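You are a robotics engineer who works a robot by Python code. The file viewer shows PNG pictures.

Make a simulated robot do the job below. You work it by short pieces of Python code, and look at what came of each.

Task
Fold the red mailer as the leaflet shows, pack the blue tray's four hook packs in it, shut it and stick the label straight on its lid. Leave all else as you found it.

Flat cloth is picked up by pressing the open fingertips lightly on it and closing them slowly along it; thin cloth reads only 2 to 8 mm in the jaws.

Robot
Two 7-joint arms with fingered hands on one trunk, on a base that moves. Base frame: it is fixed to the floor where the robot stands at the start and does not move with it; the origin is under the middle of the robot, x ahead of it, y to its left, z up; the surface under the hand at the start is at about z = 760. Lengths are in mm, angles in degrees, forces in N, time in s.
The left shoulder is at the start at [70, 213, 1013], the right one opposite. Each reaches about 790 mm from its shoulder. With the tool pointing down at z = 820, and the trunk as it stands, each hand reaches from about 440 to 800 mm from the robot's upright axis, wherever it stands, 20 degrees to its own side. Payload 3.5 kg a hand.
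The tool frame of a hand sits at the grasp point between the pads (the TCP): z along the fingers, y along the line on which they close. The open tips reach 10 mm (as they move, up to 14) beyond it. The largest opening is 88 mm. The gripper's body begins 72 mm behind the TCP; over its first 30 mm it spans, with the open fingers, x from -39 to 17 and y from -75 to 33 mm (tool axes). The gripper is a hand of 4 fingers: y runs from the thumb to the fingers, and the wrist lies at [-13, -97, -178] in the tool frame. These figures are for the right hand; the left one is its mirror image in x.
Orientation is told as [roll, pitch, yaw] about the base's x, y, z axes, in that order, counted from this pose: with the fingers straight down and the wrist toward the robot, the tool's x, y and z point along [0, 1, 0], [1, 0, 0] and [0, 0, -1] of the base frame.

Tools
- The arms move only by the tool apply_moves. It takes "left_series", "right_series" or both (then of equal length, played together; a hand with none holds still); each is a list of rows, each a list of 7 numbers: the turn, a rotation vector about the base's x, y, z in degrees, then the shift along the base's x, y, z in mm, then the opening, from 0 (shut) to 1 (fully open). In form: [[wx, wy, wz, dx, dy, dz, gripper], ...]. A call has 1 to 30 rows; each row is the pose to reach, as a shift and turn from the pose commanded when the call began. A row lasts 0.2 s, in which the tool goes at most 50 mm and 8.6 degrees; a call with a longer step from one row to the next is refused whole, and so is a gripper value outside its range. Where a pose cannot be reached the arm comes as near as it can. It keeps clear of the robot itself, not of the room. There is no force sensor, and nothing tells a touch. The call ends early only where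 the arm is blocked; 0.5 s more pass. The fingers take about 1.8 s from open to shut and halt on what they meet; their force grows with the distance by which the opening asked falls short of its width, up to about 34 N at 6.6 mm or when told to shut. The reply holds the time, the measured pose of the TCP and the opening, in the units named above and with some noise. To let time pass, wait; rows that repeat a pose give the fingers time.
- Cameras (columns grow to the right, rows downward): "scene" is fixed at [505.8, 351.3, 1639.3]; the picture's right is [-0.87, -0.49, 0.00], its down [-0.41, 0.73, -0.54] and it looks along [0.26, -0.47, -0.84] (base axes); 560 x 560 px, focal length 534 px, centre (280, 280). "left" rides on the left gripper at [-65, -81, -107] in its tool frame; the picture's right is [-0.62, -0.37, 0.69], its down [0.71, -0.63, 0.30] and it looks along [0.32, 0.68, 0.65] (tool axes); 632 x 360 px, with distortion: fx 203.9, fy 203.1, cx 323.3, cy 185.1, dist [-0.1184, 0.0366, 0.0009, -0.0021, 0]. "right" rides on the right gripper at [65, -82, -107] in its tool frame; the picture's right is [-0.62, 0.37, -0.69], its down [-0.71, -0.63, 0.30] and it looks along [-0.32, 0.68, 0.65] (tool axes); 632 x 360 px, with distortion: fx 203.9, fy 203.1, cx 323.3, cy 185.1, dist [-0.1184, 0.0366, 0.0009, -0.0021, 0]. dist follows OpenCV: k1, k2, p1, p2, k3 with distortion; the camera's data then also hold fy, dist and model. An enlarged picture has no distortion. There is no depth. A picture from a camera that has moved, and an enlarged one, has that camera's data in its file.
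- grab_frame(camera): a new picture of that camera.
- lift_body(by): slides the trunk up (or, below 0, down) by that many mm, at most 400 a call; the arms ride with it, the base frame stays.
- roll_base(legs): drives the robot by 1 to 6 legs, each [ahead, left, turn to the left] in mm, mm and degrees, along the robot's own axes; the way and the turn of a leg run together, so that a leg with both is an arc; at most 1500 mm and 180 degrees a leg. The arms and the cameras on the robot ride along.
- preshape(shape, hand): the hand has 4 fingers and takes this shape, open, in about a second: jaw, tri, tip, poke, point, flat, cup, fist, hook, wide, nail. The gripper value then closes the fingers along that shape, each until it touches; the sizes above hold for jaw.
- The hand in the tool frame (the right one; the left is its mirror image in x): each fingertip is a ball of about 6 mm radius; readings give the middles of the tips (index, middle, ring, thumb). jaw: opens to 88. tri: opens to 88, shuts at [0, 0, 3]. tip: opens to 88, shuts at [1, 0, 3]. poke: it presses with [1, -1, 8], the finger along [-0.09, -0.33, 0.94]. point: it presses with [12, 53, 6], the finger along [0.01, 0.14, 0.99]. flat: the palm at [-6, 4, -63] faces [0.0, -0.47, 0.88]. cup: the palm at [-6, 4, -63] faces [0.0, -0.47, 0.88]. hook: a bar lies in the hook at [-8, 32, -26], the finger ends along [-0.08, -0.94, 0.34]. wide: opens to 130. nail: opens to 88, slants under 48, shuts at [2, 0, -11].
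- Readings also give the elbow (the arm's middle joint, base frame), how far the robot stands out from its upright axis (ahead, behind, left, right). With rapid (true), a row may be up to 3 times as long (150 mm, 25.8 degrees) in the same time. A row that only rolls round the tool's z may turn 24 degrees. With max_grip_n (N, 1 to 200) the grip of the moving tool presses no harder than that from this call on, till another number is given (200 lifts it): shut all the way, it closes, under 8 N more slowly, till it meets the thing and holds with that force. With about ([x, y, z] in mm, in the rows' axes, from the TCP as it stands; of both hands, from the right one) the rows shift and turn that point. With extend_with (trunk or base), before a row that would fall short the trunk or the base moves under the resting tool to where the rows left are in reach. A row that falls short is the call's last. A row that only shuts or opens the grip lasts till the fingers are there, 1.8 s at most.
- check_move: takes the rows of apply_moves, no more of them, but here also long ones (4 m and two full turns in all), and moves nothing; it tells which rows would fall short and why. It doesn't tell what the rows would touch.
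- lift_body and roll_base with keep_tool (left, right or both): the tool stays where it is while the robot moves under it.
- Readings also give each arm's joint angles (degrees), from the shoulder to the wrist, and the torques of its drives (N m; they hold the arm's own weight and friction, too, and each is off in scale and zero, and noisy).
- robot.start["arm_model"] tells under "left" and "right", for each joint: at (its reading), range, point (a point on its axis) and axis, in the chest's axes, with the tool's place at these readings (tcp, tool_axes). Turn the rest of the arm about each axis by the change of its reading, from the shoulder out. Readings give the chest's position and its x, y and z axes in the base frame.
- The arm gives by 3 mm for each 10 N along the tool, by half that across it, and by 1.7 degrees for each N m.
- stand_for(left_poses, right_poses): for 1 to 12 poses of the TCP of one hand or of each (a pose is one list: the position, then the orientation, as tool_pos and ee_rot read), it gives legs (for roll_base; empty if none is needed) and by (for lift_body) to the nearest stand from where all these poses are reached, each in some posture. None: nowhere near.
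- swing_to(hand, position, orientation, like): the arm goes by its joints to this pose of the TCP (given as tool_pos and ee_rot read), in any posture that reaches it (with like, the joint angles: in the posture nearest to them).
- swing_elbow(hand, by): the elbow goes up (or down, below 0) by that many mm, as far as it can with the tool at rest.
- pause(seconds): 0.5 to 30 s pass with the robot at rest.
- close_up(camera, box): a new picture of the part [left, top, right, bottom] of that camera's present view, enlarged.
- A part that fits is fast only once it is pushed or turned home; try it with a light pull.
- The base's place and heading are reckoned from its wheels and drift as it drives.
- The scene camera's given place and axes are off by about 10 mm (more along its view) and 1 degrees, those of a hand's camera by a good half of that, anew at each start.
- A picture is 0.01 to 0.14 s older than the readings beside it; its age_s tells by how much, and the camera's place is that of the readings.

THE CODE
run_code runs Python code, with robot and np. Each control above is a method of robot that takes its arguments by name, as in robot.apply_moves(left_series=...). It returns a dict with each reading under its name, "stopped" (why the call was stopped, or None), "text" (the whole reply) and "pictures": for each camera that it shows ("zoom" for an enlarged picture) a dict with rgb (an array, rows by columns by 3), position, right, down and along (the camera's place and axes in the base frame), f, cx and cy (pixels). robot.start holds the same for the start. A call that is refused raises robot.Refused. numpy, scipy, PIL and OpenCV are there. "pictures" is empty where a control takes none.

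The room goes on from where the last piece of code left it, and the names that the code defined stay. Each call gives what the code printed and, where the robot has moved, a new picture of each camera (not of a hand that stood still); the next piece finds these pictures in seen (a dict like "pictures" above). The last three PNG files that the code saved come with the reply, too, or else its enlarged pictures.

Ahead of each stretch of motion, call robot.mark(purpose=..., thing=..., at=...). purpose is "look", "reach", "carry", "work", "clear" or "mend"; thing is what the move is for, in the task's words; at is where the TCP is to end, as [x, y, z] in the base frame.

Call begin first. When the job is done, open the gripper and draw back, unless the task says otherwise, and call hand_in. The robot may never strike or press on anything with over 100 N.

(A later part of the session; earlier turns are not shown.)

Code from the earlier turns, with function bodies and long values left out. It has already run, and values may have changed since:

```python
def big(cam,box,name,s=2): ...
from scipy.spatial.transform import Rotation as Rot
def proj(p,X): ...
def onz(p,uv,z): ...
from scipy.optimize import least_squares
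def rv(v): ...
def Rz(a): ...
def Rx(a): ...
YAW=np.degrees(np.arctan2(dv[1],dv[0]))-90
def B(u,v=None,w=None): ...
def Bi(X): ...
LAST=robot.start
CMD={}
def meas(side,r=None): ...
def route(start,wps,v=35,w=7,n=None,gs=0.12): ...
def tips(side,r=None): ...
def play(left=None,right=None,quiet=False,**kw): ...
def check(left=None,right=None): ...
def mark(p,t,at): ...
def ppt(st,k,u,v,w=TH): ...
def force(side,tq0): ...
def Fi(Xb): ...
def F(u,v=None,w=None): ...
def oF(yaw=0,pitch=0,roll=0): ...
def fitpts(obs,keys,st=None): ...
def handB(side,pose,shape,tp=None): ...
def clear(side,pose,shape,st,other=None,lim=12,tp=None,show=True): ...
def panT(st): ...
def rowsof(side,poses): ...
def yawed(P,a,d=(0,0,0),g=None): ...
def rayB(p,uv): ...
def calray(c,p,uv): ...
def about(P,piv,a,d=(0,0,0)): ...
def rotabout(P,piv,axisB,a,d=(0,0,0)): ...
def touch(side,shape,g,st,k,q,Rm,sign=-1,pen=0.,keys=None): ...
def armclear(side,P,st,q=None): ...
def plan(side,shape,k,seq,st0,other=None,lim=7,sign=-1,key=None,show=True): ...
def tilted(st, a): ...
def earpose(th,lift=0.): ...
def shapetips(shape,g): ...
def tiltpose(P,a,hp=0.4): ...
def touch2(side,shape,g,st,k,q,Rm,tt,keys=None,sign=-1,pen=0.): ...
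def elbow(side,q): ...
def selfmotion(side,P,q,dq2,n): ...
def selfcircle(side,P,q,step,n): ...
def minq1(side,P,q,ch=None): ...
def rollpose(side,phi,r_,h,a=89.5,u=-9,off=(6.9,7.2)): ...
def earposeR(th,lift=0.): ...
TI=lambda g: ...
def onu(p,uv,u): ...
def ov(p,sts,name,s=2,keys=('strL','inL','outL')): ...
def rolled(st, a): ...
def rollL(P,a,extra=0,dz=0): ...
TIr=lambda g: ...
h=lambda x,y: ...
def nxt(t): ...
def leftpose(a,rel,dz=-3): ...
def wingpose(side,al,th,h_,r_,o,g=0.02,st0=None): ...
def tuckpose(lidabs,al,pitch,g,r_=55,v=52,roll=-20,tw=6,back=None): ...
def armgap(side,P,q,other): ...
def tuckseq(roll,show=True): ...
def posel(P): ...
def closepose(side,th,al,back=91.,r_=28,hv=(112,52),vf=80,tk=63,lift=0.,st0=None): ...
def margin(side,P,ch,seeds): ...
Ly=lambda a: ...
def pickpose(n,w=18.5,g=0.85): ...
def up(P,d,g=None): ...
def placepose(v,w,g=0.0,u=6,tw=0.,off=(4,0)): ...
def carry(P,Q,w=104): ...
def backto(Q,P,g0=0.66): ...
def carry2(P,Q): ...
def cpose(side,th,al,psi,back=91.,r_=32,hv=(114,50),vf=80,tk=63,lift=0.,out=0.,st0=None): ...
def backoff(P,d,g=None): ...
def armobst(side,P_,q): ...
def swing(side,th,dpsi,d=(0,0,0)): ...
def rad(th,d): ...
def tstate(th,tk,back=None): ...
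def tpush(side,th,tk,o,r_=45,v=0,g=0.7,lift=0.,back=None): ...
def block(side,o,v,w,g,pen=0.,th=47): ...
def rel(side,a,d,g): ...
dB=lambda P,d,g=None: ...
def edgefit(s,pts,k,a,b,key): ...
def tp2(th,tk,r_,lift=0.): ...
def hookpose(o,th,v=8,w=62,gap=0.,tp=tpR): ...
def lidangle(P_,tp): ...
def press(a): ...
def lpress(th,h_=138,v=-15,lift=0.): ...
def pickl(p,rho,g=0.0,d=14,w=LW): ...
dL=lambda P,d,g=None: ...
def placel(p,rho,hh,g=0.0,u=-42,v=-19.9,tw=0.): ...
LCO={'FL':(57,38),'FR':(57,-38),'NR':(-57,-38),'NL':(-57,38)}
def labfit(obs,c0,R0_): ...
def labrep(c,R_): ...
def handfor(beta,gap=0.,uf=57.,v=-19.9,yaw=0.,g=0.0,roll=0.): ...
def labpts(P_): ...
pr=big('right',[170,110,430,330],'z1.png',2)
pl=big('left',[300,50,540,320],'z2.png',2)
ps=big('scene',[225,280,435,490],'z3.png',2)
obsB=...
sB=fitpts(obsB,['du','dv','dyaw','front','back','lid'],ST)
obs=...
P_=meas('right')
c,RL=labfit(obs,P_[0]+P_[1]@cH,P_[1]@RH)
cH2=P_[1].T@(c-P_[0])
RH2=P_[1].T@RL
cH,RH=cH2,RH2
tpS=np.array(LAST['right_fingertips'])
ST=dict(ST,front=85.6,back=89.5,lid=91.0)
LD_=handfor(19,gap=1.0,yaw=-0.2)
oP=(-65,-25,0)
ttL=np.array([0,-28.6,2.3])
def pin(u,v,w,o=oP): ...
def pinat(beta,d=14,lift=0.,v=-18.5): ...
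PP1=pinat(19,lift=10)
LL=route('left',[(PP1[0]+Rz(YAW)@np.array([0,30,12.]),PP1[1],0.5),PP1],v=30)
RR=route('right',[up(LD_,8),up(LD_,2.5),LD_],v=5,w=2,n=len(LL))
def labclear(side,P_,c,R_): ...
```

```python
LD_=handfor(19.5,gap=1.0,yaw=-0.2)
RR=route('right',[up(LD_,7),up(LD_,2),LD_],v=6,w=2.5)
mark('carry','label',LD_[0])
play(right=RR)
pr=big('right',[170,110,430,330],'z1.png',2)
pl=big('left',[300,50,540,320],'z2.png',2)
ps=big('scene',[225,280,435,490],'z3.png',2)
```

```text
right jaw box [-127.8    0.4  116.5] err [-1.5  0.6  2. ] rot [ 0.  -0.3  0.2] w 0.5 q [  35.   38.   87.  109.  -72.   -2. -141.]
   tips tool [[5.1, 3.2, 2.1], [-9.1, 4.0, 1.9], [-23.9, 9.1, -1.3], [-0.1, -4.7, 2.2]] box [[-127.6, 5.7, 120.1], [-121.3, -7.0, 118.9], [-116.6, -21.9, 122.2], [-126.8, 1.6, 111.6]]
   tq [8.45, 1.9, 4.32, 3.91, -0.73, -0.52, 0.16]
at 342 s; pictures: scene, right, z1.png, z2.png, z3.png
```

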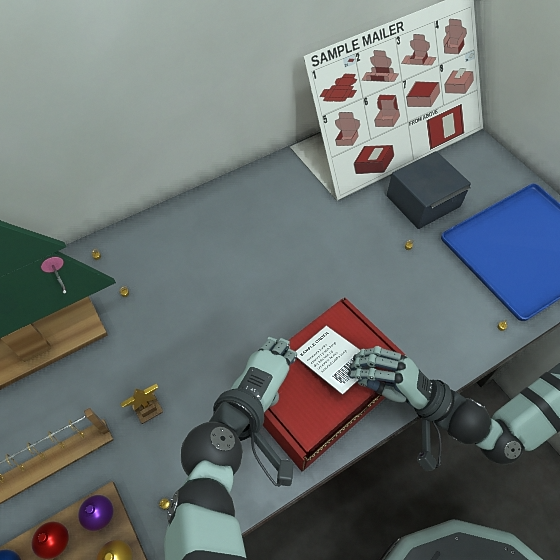

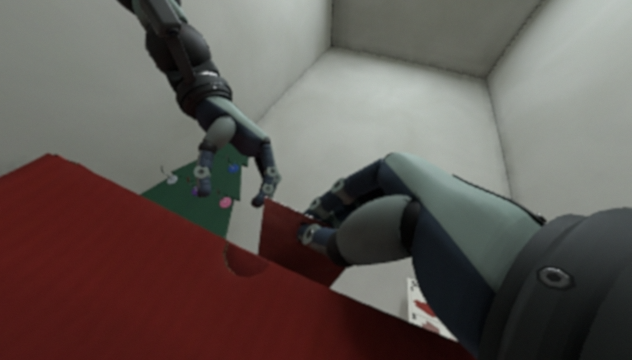

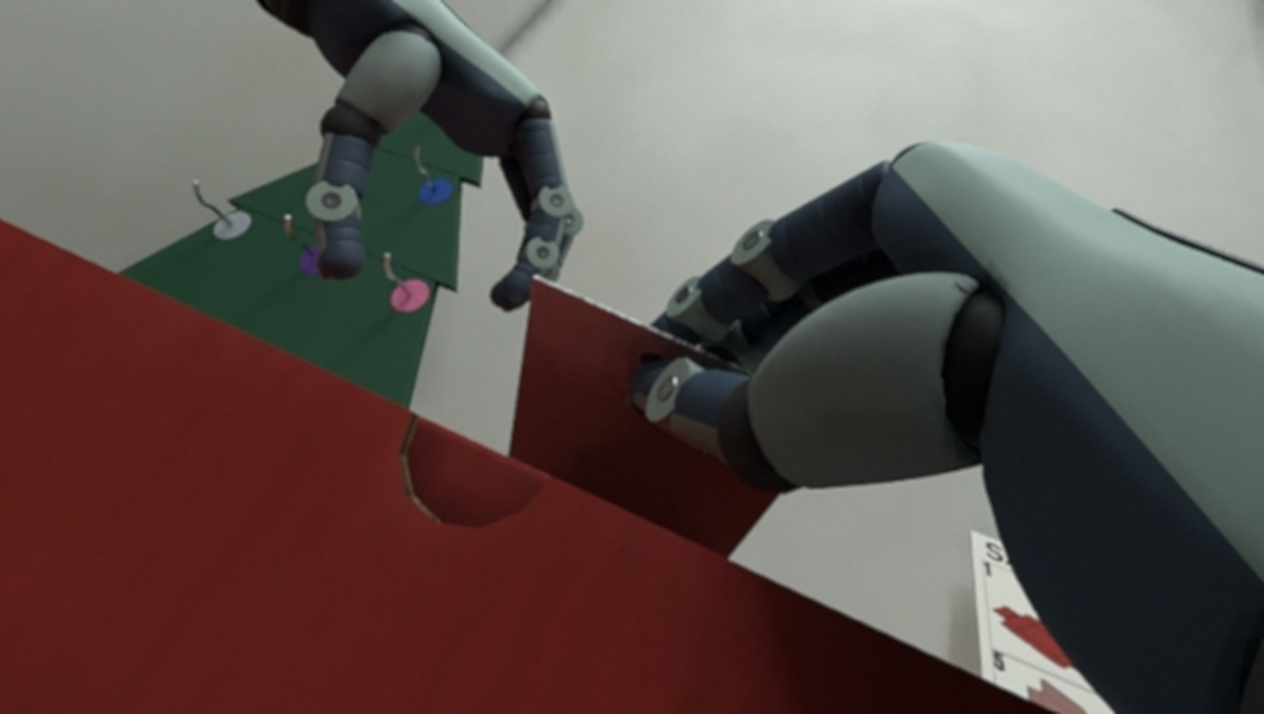

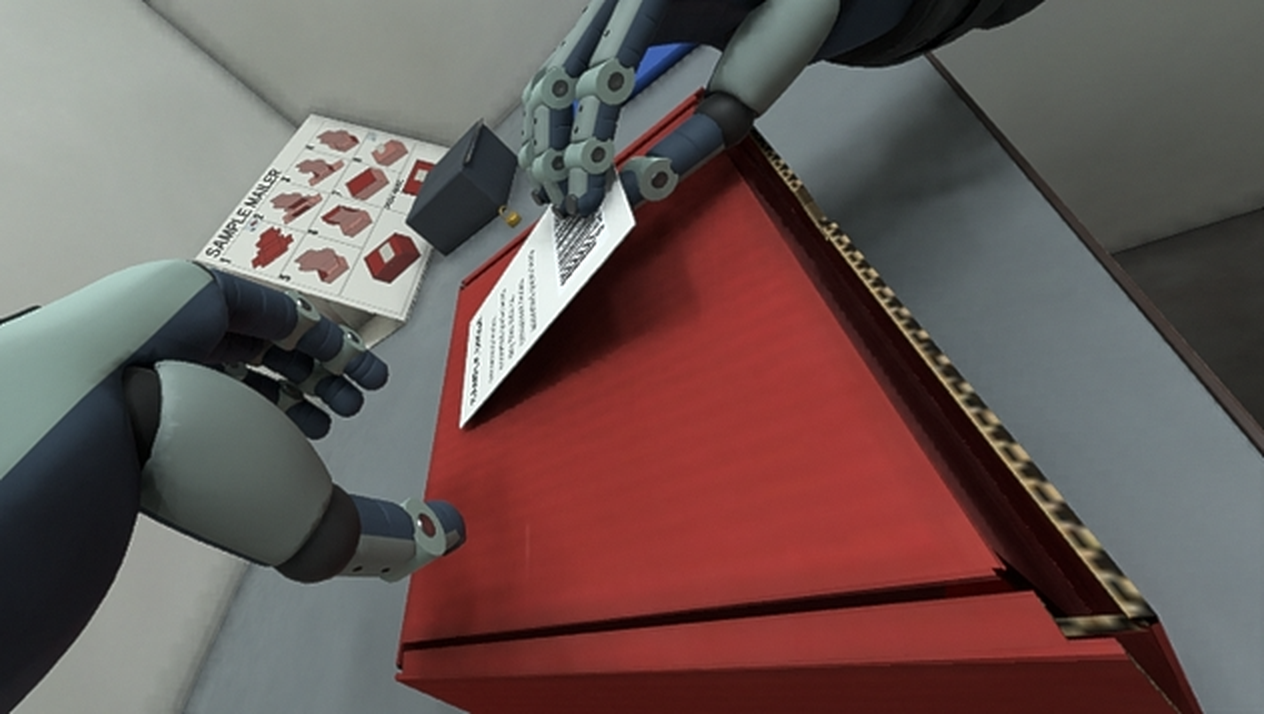

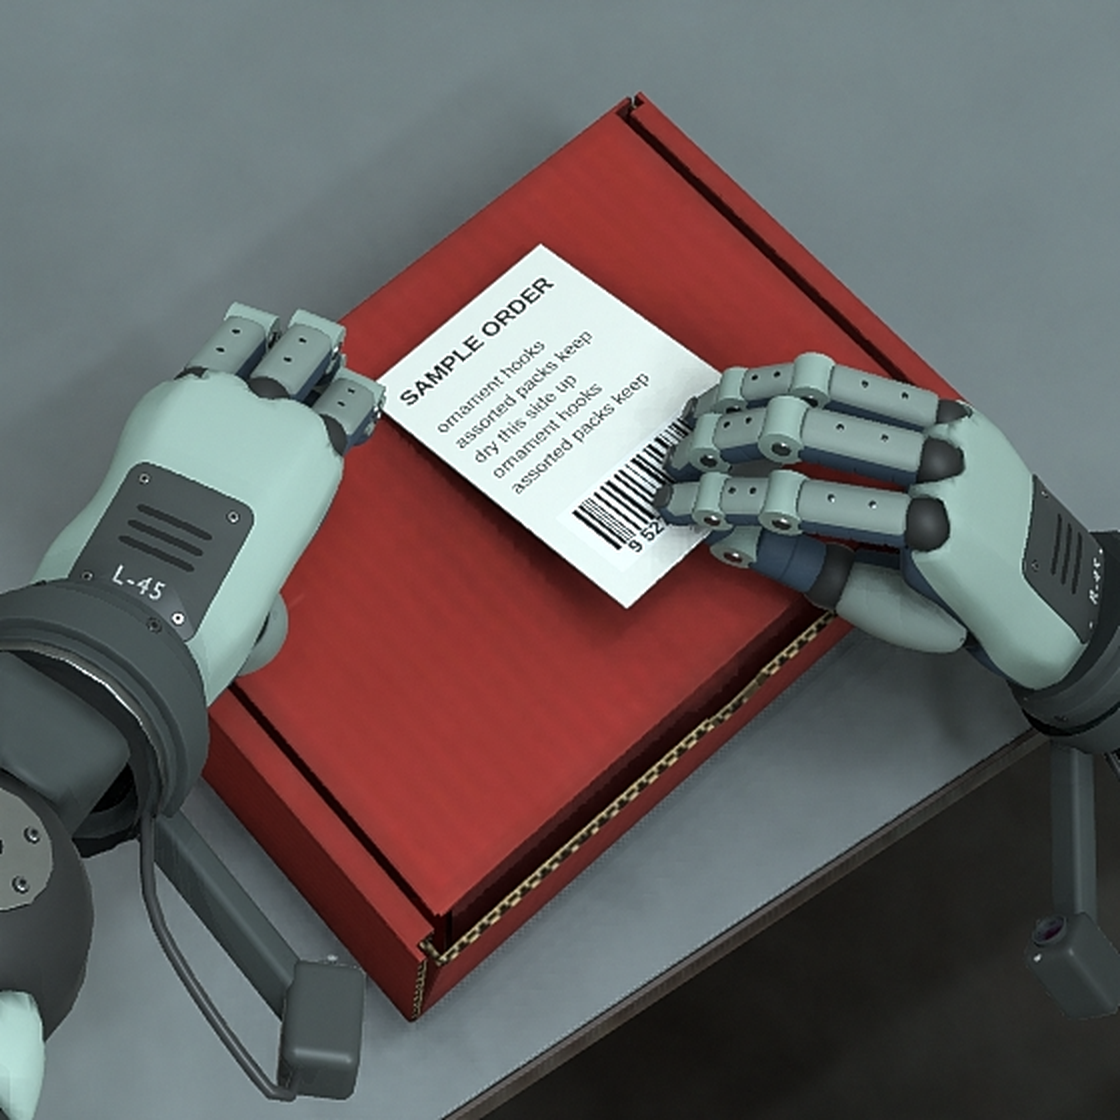

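```python
def edgeline(p,a,b,half=5,n=40,ch=1):
    # sub-pixel edge between two rough points (1x px); returns two refined points
    from scipy.ndimage import map_coordinates
    im=p['rgb'][...,ch].astype(float); a=np.array(a,float); b=np.array(b,float); d=(b-a)/np.linalg.norm(b-a); nn=np.array([-d[1],d[0]]); ts=np.linspace(0,1,n); ss=np.arange(-half,half+.01,.25); off=[]
    for t in ts:
        q=a+(b-a)*t+ss[:,None]*nn; v=map_coordinates(im,[q[:,1]-.5,q[:,0]-.5],order=1); g=np.abs(np.gradient(v))**2; i=g.argmax(); sl=slice(max(0,i-5),i+6); off.append((g[sl]*ss[sl]).sum()/g[sl].sum())
    k=np.polyfit(ts,off,1); return a+np.polyval(k,0)*nn,b+np.polyval(k,1)*nn,np.std(off-np.polyval(k,ts))
def lineF(p,a,b,w,**k):
    A,B_,e=edgeline(p,h(*a),h(*b),**k); X=[Fi(Bi(onz(p,q,762.85+w))) for q in (A,B_)]; d=X[1]-X[0]; an=(np.degrees(np.arctan2(d[1],d[0]))+45)%90-45
    print(np.round(X[0][:2],1),np.round(X[1][:2],1),'angle %.2f'%an,'sd %.2f'%e); return an
lineF(ps,(392,371),(532,251),81); lineF(ps,(352,311),(608,114),80.5,ch=0); lineF(ps,(460,897),(790,612),80,ch=0,half=3); lineF(ps,(262,706),(428,902),80,ch=0,half=2);lineF(ps,(640,135),(880,355),80,ch=0,half=2)
obs=[(pr,'NL',h(534,276)),(ps,'FR',h(541,243)),(ps,'NL',h(626,608)),(pl,'NL',h(635,223)),(pl,'FL',h(461,429)),(pl,'FR',h(469,322))]
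P_=meas('right'); c,RL=labfit(obs,P_[0]+P_[1]@cH,P_[1]@RH); labrep(c,RL)
cH2=P_[1].T@(c-P_[0]); RH2=P_[1].T@RL; print(cH2.round(1),np.degrees(Rot.from_matrix(RH.T@RH2).as_rotvec()).round(1))
pz=big('left',[385,150,445,230],'z1.png',2)
```

```text
[58.9  8. ] [ 60.7 -52.4] angle 1.73 sd 0.06
[80.8  4.1] [  81.3 -104.8] angle 0.25 sd 0.29
[-73.3  97.8] [-73.  -30.5] angle 0.16 sd 0.14
[  3.7 106.1] [-68.4 106.2] angle -0.11 sd 0.05
[  69.  -106.1] [ -34.1 -111. ] angle 2.74 sd 1.07
res [ 1.7  0.4  0.6  0.5  0.7  3.1 -1.9  1.4 -0.2  0.5 -0.9  0.1]
centre F [  3.5 -17.9 102.3] yaw,pitch,roll [ 1.3 18.5 -2.3] {'FL': [56.2, 21.3, 82.8], 'FR': [58.9, -54.6, 85.6], 'NR': [-49.2, -57.1, 121.8], 'NL': [-51.9, 18.8, 119.0]}
[-25.1  -5.3  37.1] [-2.7 -0.7  1.2]
at 342 s; pictures: z1.png
```

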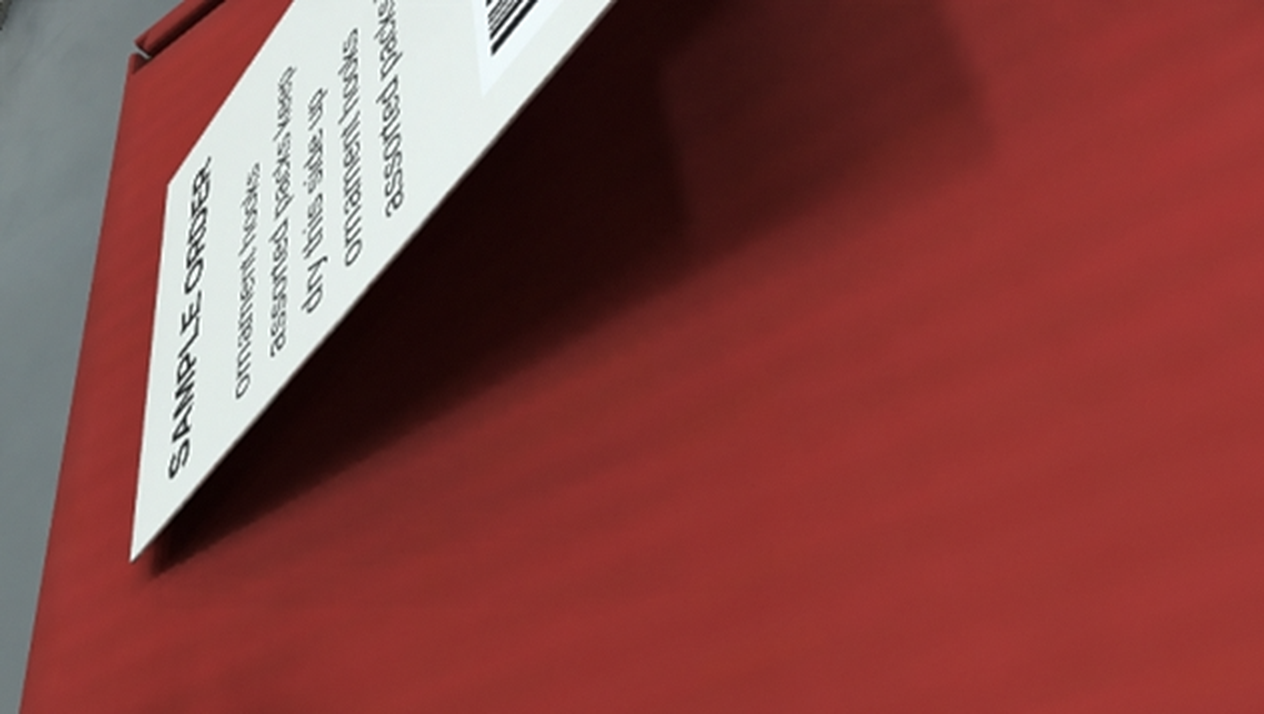

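```python
cH,RH=cH2,RH2
Pd=handfor(19.0,gap=0.0,uf=56.3,v=-20.2,yaw=0.0); Pm=meas('right'); Rc=CMD['right']
dR=Pd[1]@Pm[1].T; LD2=(Rc[0]+(Pd[0]-Pm[0]),dR@Rc[1],0.0)
print((Pd[0]-Pm[0])@Rz(YAW+ST['dyaw']),np.degrees(Rot.from_matrix(dR).as_rotvec())@Rz(YAW+ST['dyaw']))
clear('right',Pd,'jaw',ST,tp=tpS,lim=15); clear('right',(Pd[0],Pd[1],0.1),'jaw',ST,lim=15)
PP1=pinat(19,lift=6)
LL=route('left',[(PP1[0]+Rz(YAW)@np.array([0,30,16.]),PP1[1],0.5),up(PP1,5),PP1],v=28)
RR=route('right',[LD2],n=3)
check(left=LL,right=RR)
mark('carry','label',LD2[0])
play(left=LL,right=RR)
pl=big('left',[300,130,480,330],'z2.png',2)
ps=big('scene',[225,280,435,490],'z3.png',2)
pr=big('right',[170,110,430,330],'z1.png',2)
```

```text
[-0.96 -1.33 -2.75] [ 2.14  0.5  -2.02]
    right front:tmeta 7,tprox 13,palm 14 | lid:tmeta 7,tprox 9 | tuck:tmeta 7,tprox 9
    right front:tmeta 4,tprox 10,palm 14 | lid:tmeta 5,tprox 6,tip3 12 | tuck:tmeta 5,tprox 6
every row is in reach
left fingertips at the last pose, as now bent (base frame): [[657.0, -49.0, 885.0], [671.0, -47.0, 885.0], [685.0, -45.0, 888.0], [657.0, 3.0, 861.0]]
right fingertips at the last pose, as now bent (base frame): [[578.0, 35.0, 878.0], [581.0, 21.0, 877.0], [582.0, 6.0, 879.0], [578.0, 31.0, 869.0]]
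left jaw box [-36.2 -32.6 112.1] err [-0.8  1.   0.4] rot [ 0.1  0.  -0.2] w 44.8 q [108.  10.  42.  75. -17. -15. -66.]
   tips tool [[-5.3, 27.8, 1.7], [9.4, 28.1, 2.8], [23.0, 29.1, -0.3], [0.0, -28.6, 3.0]] box [[-33.2, -58.9, 122.3], [-19.0, -55.0, 121.4], [-6.2, -50.4, 124.7], [-43.9, -9.1, 97.4]]
   tq [11.91, 0.89, 5.54, -1.73, -1.5, 0.22, 0.1]
right jaw box [-128.7   -0.2  111.2] err [-1.3  1.2 -0.5] rot [0.3 0.  0. ] w 0.5 q [  31.   35.   92.  108.  -72.   -4. -142.]
   tips tool [[5.1, 3.2, 2.1], [-9.1, 4.0, 1.9], [-23.9, 9.1, -1.3], [-0.1, -4.7, 2.2]] box [[-128.3, 4.9, 115.0], [-122.5, -7.9, 113.2], [-118.3, -23.1, 115.8], [-127.7, 1.2, 106.4]]
   tq [8.67, 1.81, 4.31, 4.34, -0.55, -0.48, 0.13]
at 343 s; pictures: scene, right, left, z2.png, z3.png, z1.png
```

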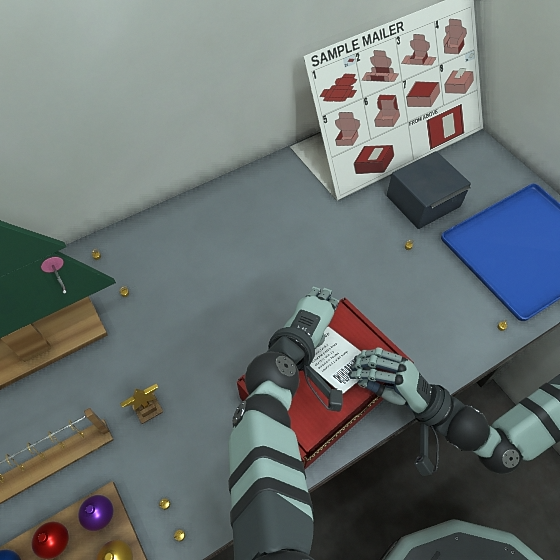

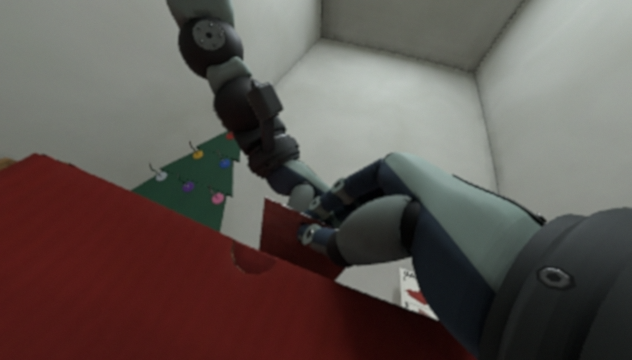

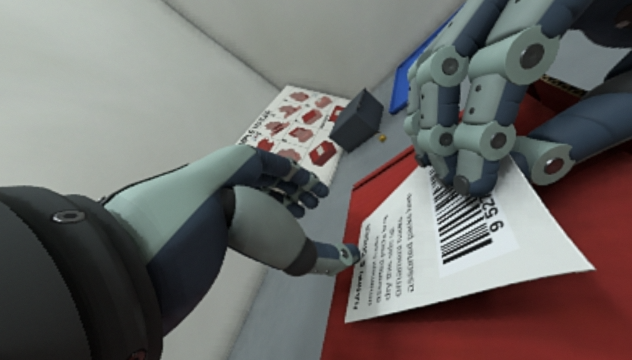

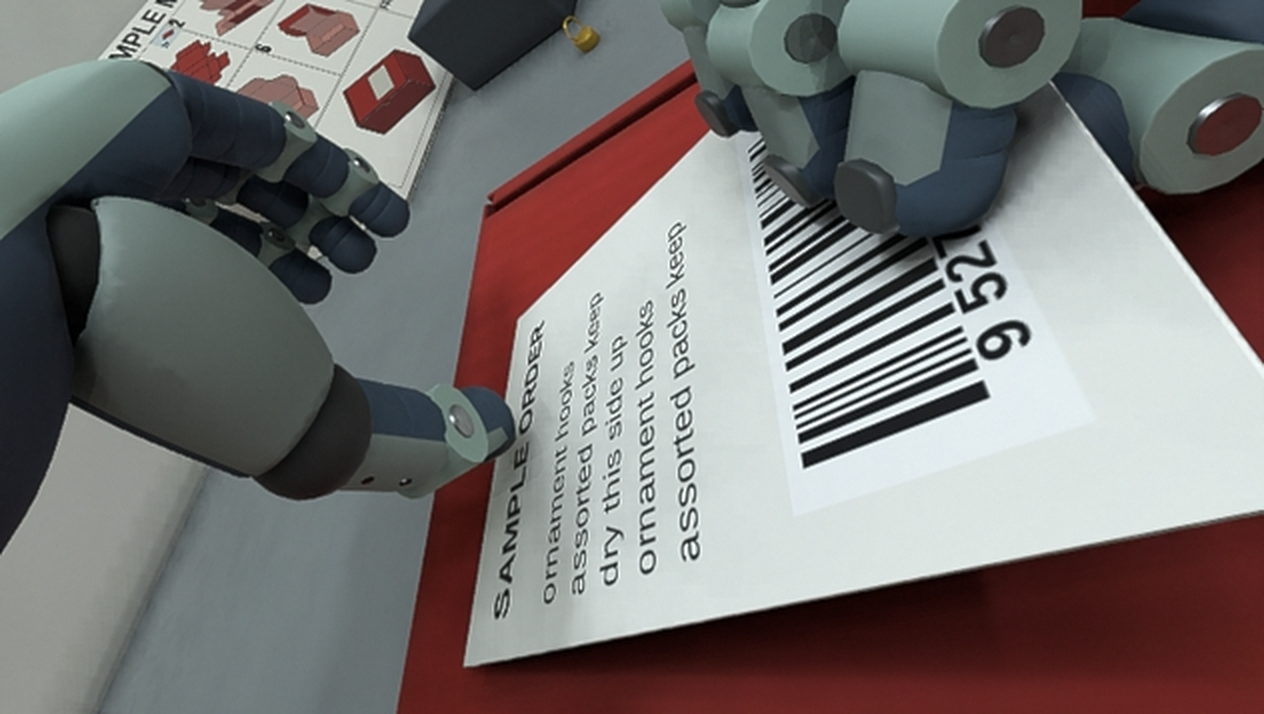

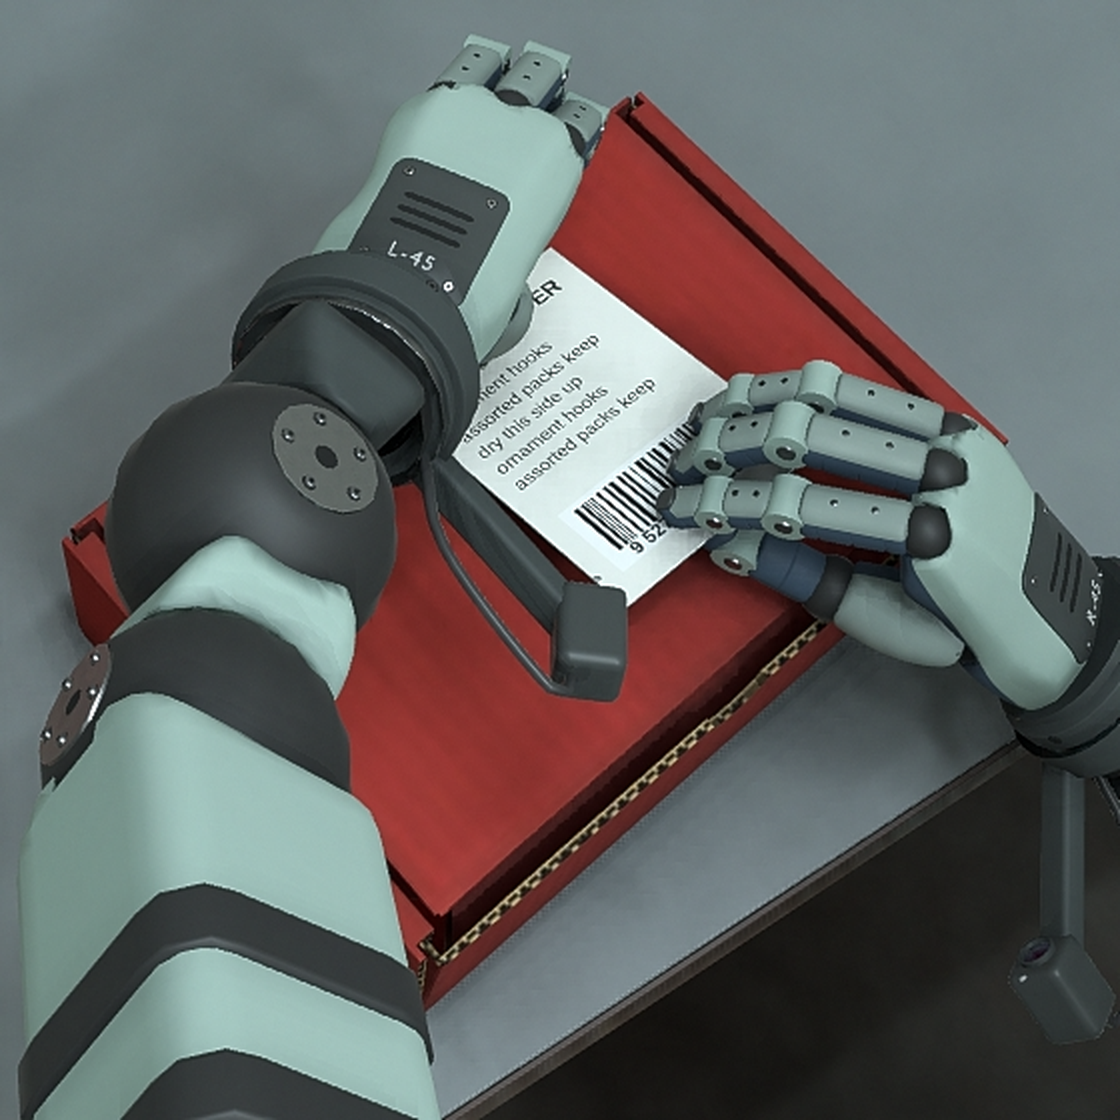

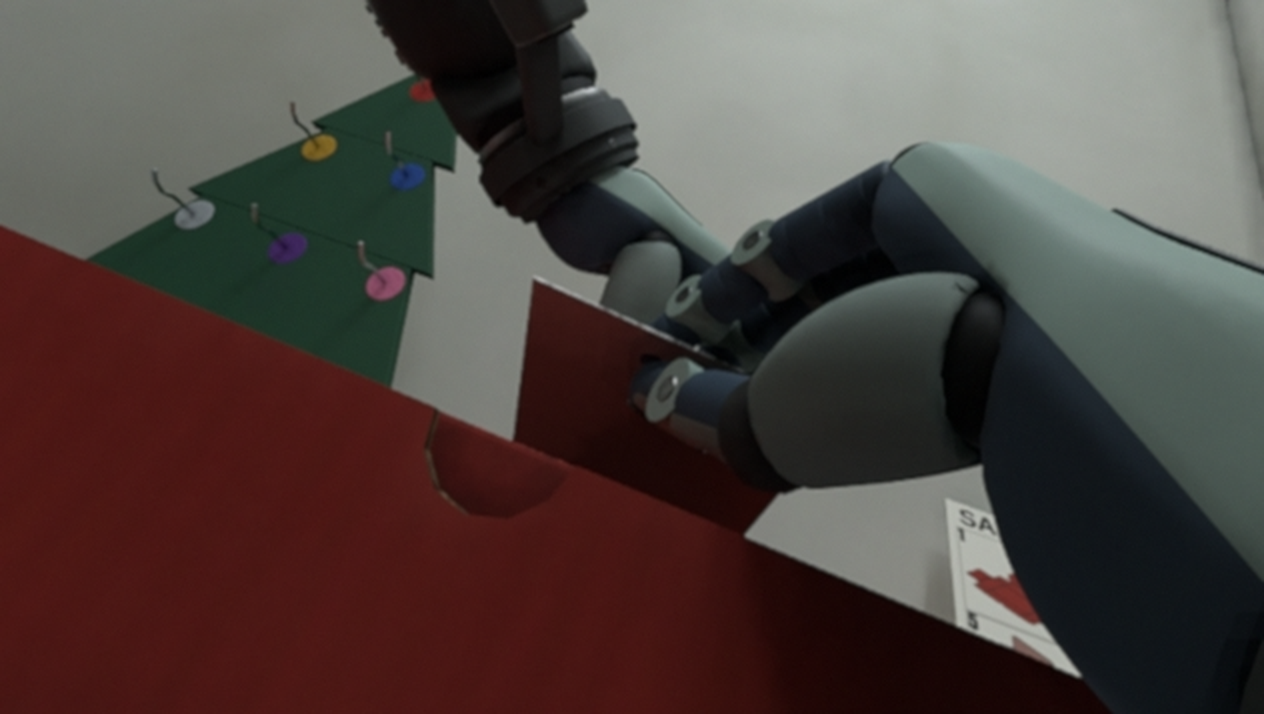

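```python
pw=big('left',[330,190,620,345],'z1.png',2)
for w in (80.5,):
    lineF(pl,(468,645),(490,485),w,half=3); lineF(pl,(400,700),(432,520),w,ch=1,half=3); lineF(pl,(456,365),(482,220),w,ch=1,half=3)
    print([Fi(Bi(onz(pl,h(*a),762.85+w))).round(1) for a in ((464,667),(517,320),(484,207))])
print(Fi(Bi(tips('left')[3])),(proj(pl,tips('left'))*2).round())
D=clear('right',(*meas('right'),0.1),'jaw',ST,lim=30,other=((*meas('left'),0.5),'jaw'))
```

```text
[59.  15.4] [ 57.3 -13.6] angle -3.45 sd 0.09
[76.9 24.4] [76.8 -9.1] angle -0.10 sd 0.06
[ 76.8 -49.1] [  76.9 -102.5] angle 0.10 sd 0.06
[array([59. , 18.9, 80.5]), array([ 55. , -54.8,  80.5]), array([  77.1, -108.5,   80.5])]
[ 45.16 -17.82  97.39] [[382. 211.]
 [349. 251.]
 [308. 281.]
 [473. 418.]]
    right front:tmeta 2,tprox 9,palm 14 | lid:tmeta 2,tprox 3,tip3 9,palm 25 | tuck:tmeta 2,tprox 4,tip3 23,palm 25 | eFR:palm 26 | strR:palm 29 | inR:palm 29
at 343 s; pictures: z1.png
```

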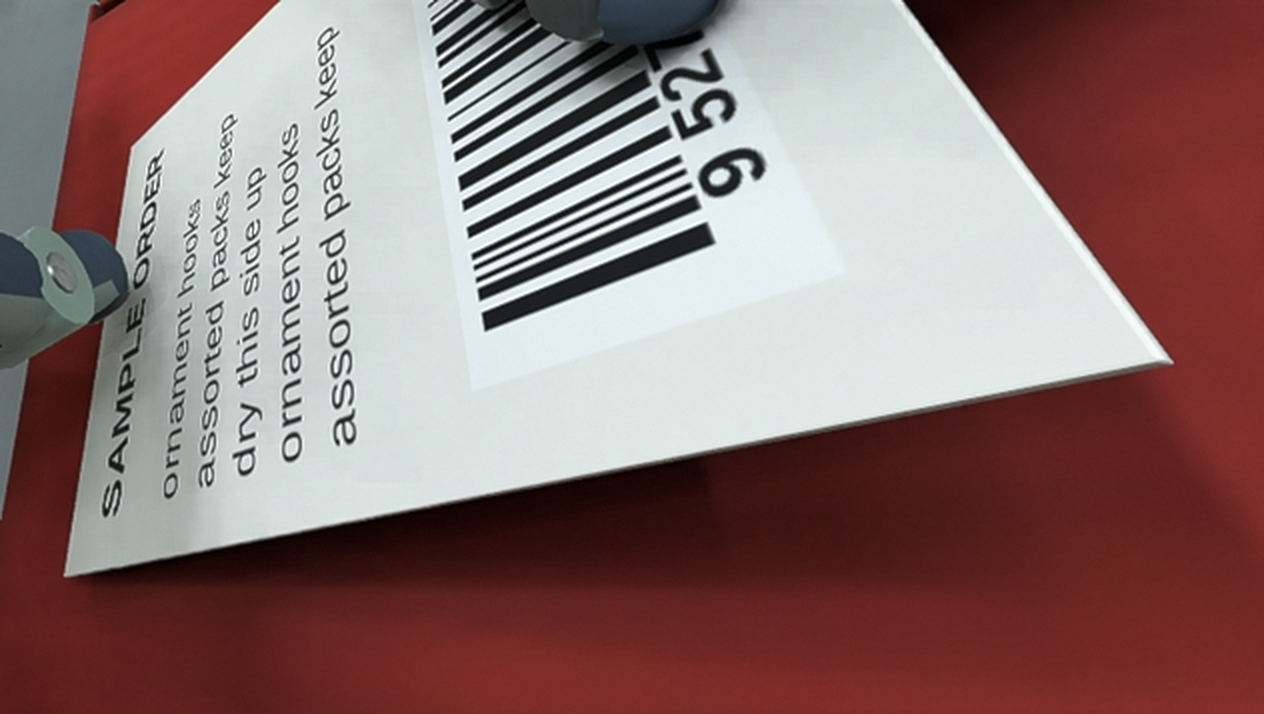

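```python
def jointfit(lines,c0,R0_,groups,sig_t=2.0,sig_r=0.3):
    # lines: (pic,group,'lab'/'box',A,B (3D in own frame),[px...]) ; each group gets a small rigid correction
    def f(x):
        c=c0+x[:3]; R_=rv(x[3:6])@R0_; out=[]
        for p,g,kind,A,B_,px in lines:
            X=np.array([A,B_],float); X=c+X@R_.T if kind=='lab' else B(X)
            i=6+6*groups.index(g); o=F(0,0,80); X=o+(X-o)@rv(x[i+3:i+6]).T+x[i:i+3]
            X=np.array([X[0]*.8+X[1]*.2,X[0]*.2+X[1]*.8]); a,b=proj(p,X); d=(b-a)/np.linalg.norm(b-a)
            out+=[(d[0]*(q[1]-a[1])-d[1]*(q[0]-a[0]))/0.35 for q in px]
        for j in range(len(groups)): out+=list(x[6+6*j:9+6*j]/sig_t)+list(x[9+6*j:12+6*j]/sig_r)
        return np.array(out)
    s=least_squares(f,np.zeros(6+6*len(groups))); x=s.x; C=np.linalg.inv(s.jac.T@s.jac)
    print('res',np.round(s.fun[:-6*len(groups)]*.35,1)); print('cams',x[6:].round(2),'sd',np.sqrt(np.diag(C))[:6].round(2)); return c0+x[:3],rv(x[3:6])@R0_,x
def E(p,a,b,**k): return edgeline(p,h(*a),h(*b),**k)[:2]
L3={k:(*v,0.2) for k,v in LCO.items()}
bp=lambda k,u,v,w=0:ppt(ST,k,u,v,w)
lines=[(pl,'l','lab',L3['FL'],L3['FR'],E(pl,(468,645),(490,485),half=3)),(pl,'l','lab',L3['FL'],L3['FR'],E(pl,(508,372),(516,328),half=3)),(pl,'l','lab',L3['FR'],L3['NR'],E(pl,(525,312),(705,136),half=3)),
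(pw,'l','lab',L3['FL'],L3['NL'],E(pw,(100,570),(1140,366),half=3)),(pw,'l','lab',L3['NL'],L3['NR'],E(pw,(1160,345),(915,15),half=3)),
(pl,'l','box',bp('back',157,114,0),bp('back',157,-114,0),E(pl,(400,700),(432,520),half=3)),(pl,'l','box',bp('back',157,114,0),bp('back',157,-114,0),E(pl,(456,365),(482,220),half=3)),
(pl,'l','box',bp('strR',70,-196.3,0),bp('strR',-70,-196.3,0),E(pl,(497,189),(680,66),half=3)),
(ps,'s','lab',L3['FR'],L3['NR'],E(ps,(560,254),(720,377),half=3)),(ps,'s','lab',L3['FL'],L3['NL'],E(ps,(470,474),(580,570),half=3)),(ps,'s','lab',L3['NL'],L3['NR'],E(ps,(638,599),(695,549),half=3)),
(ps,'s','box',bp('lid',310.3,106,0),bp('lid',310.3,-106,0),E(ps,(460,897),(790,612),ch=0,half=3)),(ps,'s','box',bp('strR',70,-196.3,0),bp('strR',-70,-196.3,0),E(ps,(652,103),(930,368),half=3)),
(ps,'s','box',bp('lid',160,106.3,0),bp('lid',310,106.3,0),E(ps,(395,865),(430,903),ch=0,half=2))]
P_=meas('right'); c,RL,x=jointfit(lines,P_[0]+P_[1]@cH,P_[1]@RH,['l','s']); labrep(c,RL)
labrep(P_[0]+P_[1]@cH,P_[1]@RH)
print(Fi(bp('lid',170,0)),Fi(bp('lid',310,0)))
```

```text
res [ 0.2  0.  -0.  -0.  -0.4 -0.  -0.1  0.   0.  -0.1 -0.1  0.   0.  -0.   0.3  0.1  0.5  0.7 -0.5 -0.4 -0.  -0.1  0.2 -0.1 -0.3 -0.4  0.4  0.1]
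cams [ 0.43  0.93 -1.3  -0.07 -0.17  0.03  0.71 -0.01  3.41 -0.16  0.22  0.03] sd [0.23 0.3  0.38 0.16 0.17 0.14]
centre F [  2.5 -19.6  98.3] yaw,pitch,roll [ 0.2 17.2  2.6] {'FL': [57.3, 18.6, 83.0], 'FR': [56.5, -57.4, 79.7], 'NR': [-52.4, -57.7, 113.5], 'NL': [-51.5, 18.2, 116.8]}
centre F [  2.5 -19.6  96.3] yaw,pitch,roll [-0.  19.4  0.2] {'FL': [56.3, 18.4, 77.6], 'FR': [56.2, -57.6, 77.3], 'NR': [-51.4, -57.6, 115.1], 'NL': [-51.3, 18.4, 115.4]}
[66.18 -0.   79.88] [-73.82  -0.    78.66]
at 343 s; pictures: none, as the robot has not moved
```

```python
Lc=CMD['left']; tq0={s:np.array(LAST[s+'_joint torques']) for s in ('left','right')}
LL=[dB(Lc,(-0.3,-0.8,-4.5)),dB(Lc,(-0.5,-1.2,-7.2)),dB(Lc,(-0.5,-1.2,-8.8))]
mark('work','label',LL[-1][0])
play(left=LL)
pl=big('left',[300,130,480,330],'z2.png',2)
pw=big('left',[315,225,385,335],'z1.png',2)
ps=big('scene',[225,280,435,490],'z3.png',2)
print(force('left',tq0['left']).round(1))
```

```text
left jaw box [-35.3 -33.8 106.4] err [0.7 0.9 3.5] rot [-0.  -0.2 -0.2] w 43.5 q [107.   9.  41.  74. -17. -15. -67.]
   tips tool [[-5.3, 27.8, 1.7], [9.4, 28.1, 2.8], [23.0, 29.1, -0.3], [-0.6, -26.8, 3.4]] box [[-32.3, -60.1, 116.7], [-18.1, -56.2, 115.9], [-5.3, -51.6, 119.1], [-42.9, -12.3, 92.0]]
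   tq [10.02, -0.33, 4.72, -1.56, -0.92, -0.03, 0.12]
[ 0.1 -1.  -3.5]
at 344 s; pictures: scene, left, z2.png, z1.png, z3.png
```

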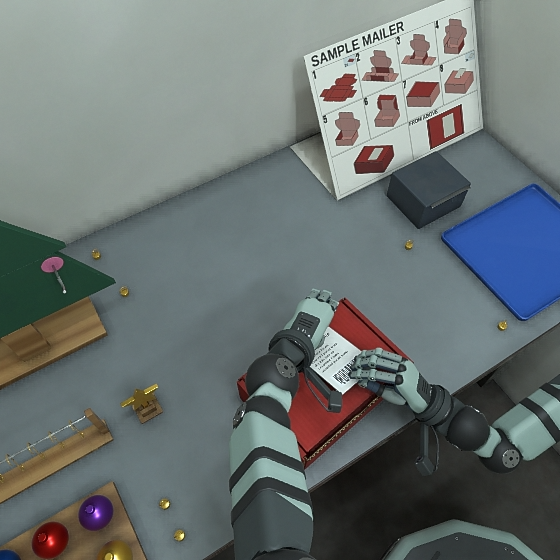

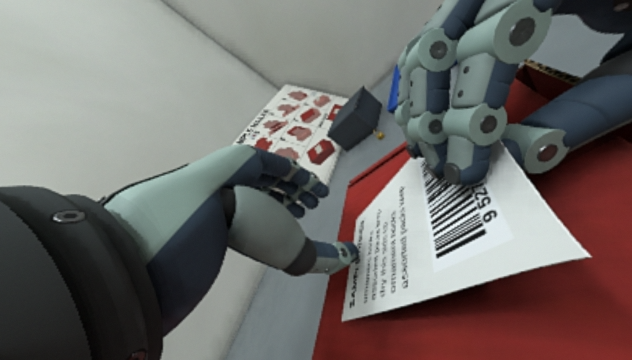

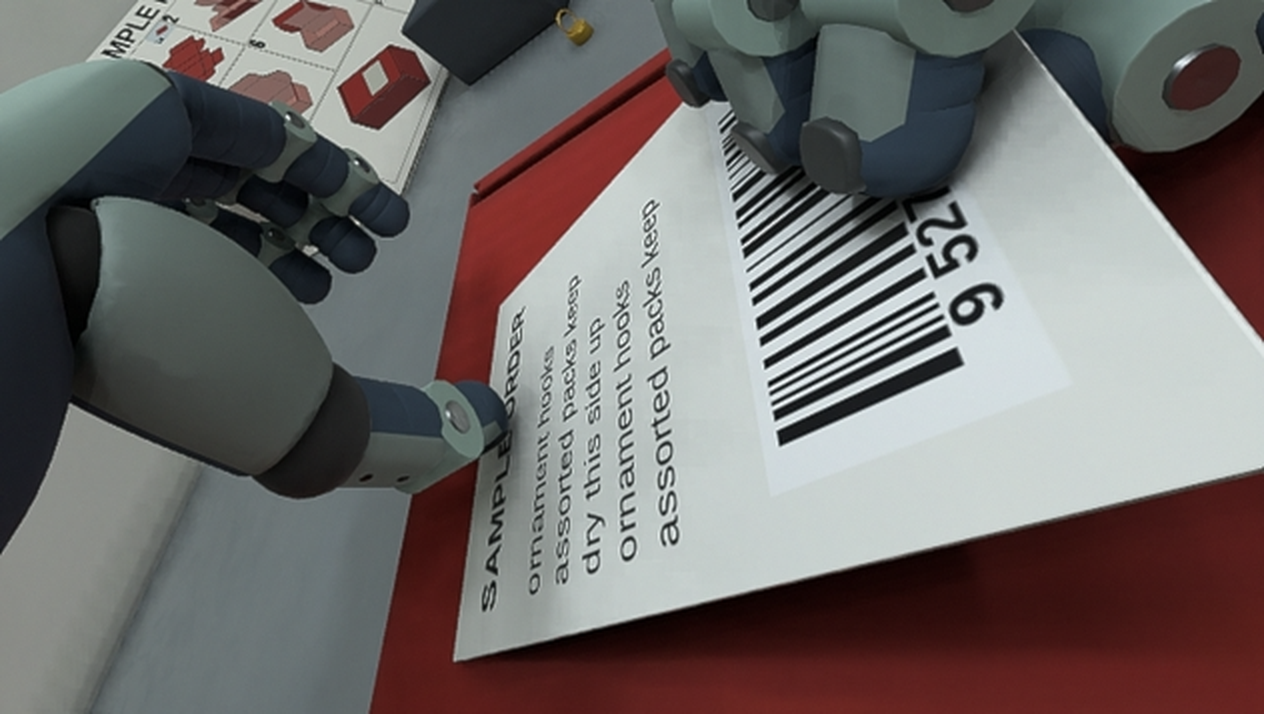

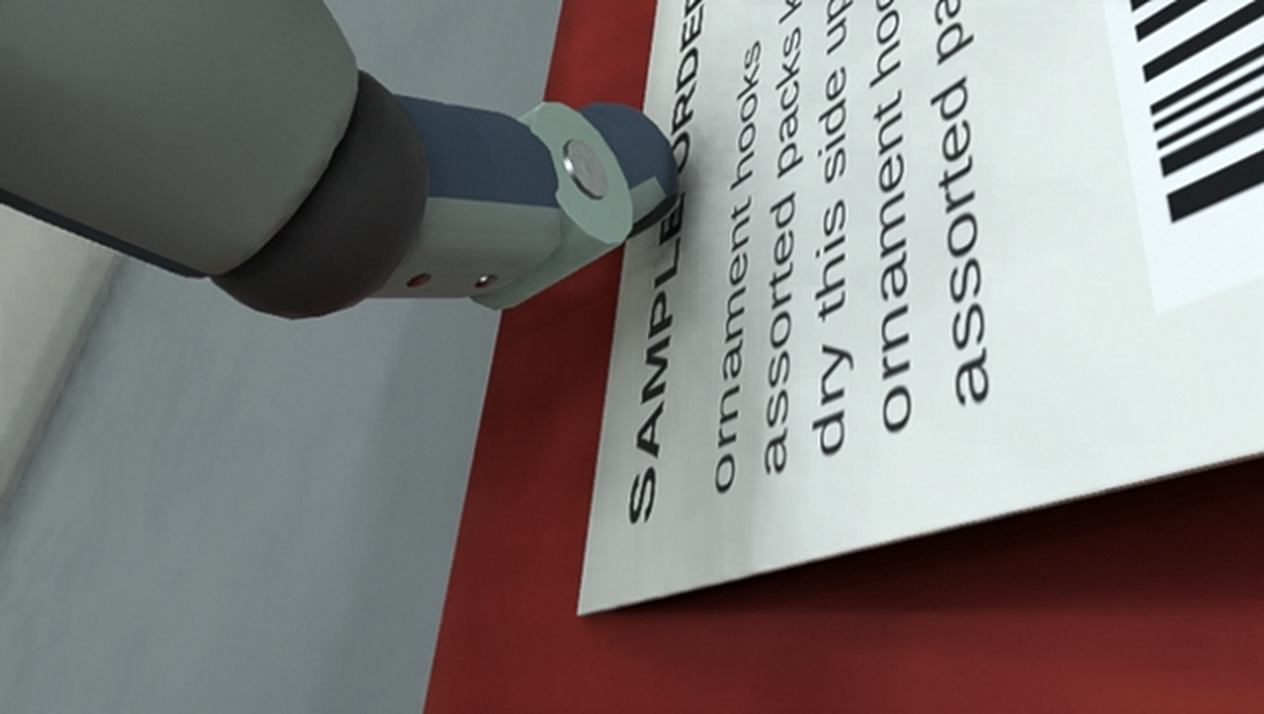

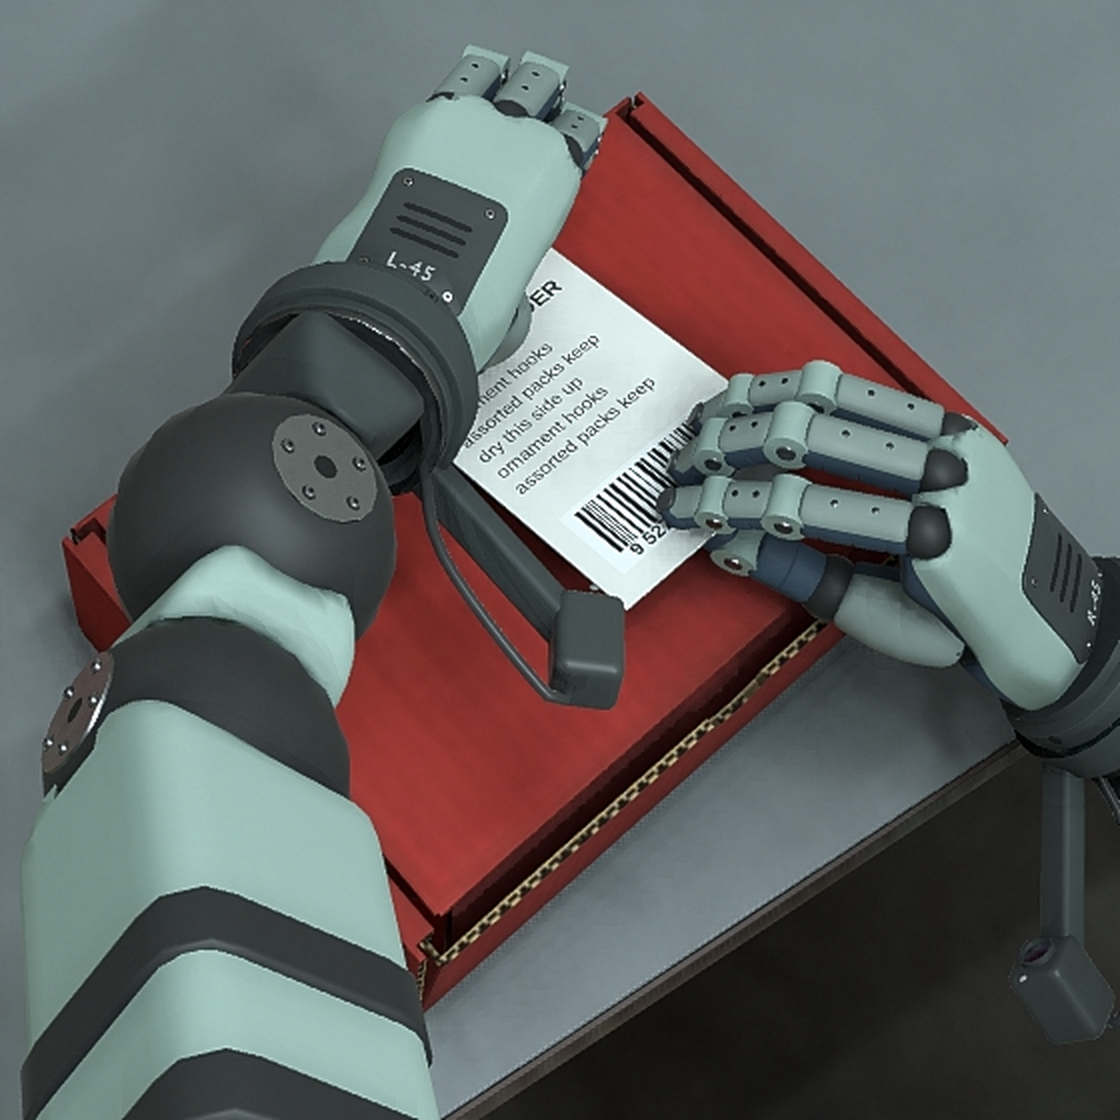

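```python
lineF(pl,(458,640),(482,475),79.2,half=3); lineF(pl,(372,700),(408,520),79.2,half=3)
Rc=CMD['right']; RO=dB(Rc,(0,0,2.5),0.1)
mark('clear','label',dB(Rc,(-60,0,22))[0])
play(right=[dB(Rc,(0,0,1.0),0.1),RO,RO])
pl=big('left',[320,90,632,345],'z2.png',2)
pr=big('right',[220,160,380,300],'z1.png',2)
```

```text
[57.6 15.3] [ 57.8 -14.5] angle 0.29 sd 0.09
[80.  25.1] [80.1 -8.1] angle 0.12 sd 0.07
right jaw box [-127.9    0.8  114.5] err [-0.5  2.2  0.3] rot [0.3 0.  0.1] w 7.5 q [  31.   35.   92.  109.  -72.   -3. -142.]
   tips tool [[4.8, 7.2, 1.6], [-8.8, 7.9, 2.9], [-23.0, 12.1, -1.1], [0.4, -9.5, 1.8]] box [[-127.0, 5.0, 122.2], [-120.1, -6.7, 120.2], [-117.1, -21.6, 122.2], [-128.4, 3.0, 105.1]]
   tq [8.52, 1.22, 4.48, 4.38, -0.61, -0.54, 0.11]
at 345 s; pictures: scene, right, z2.png, z1.png
```

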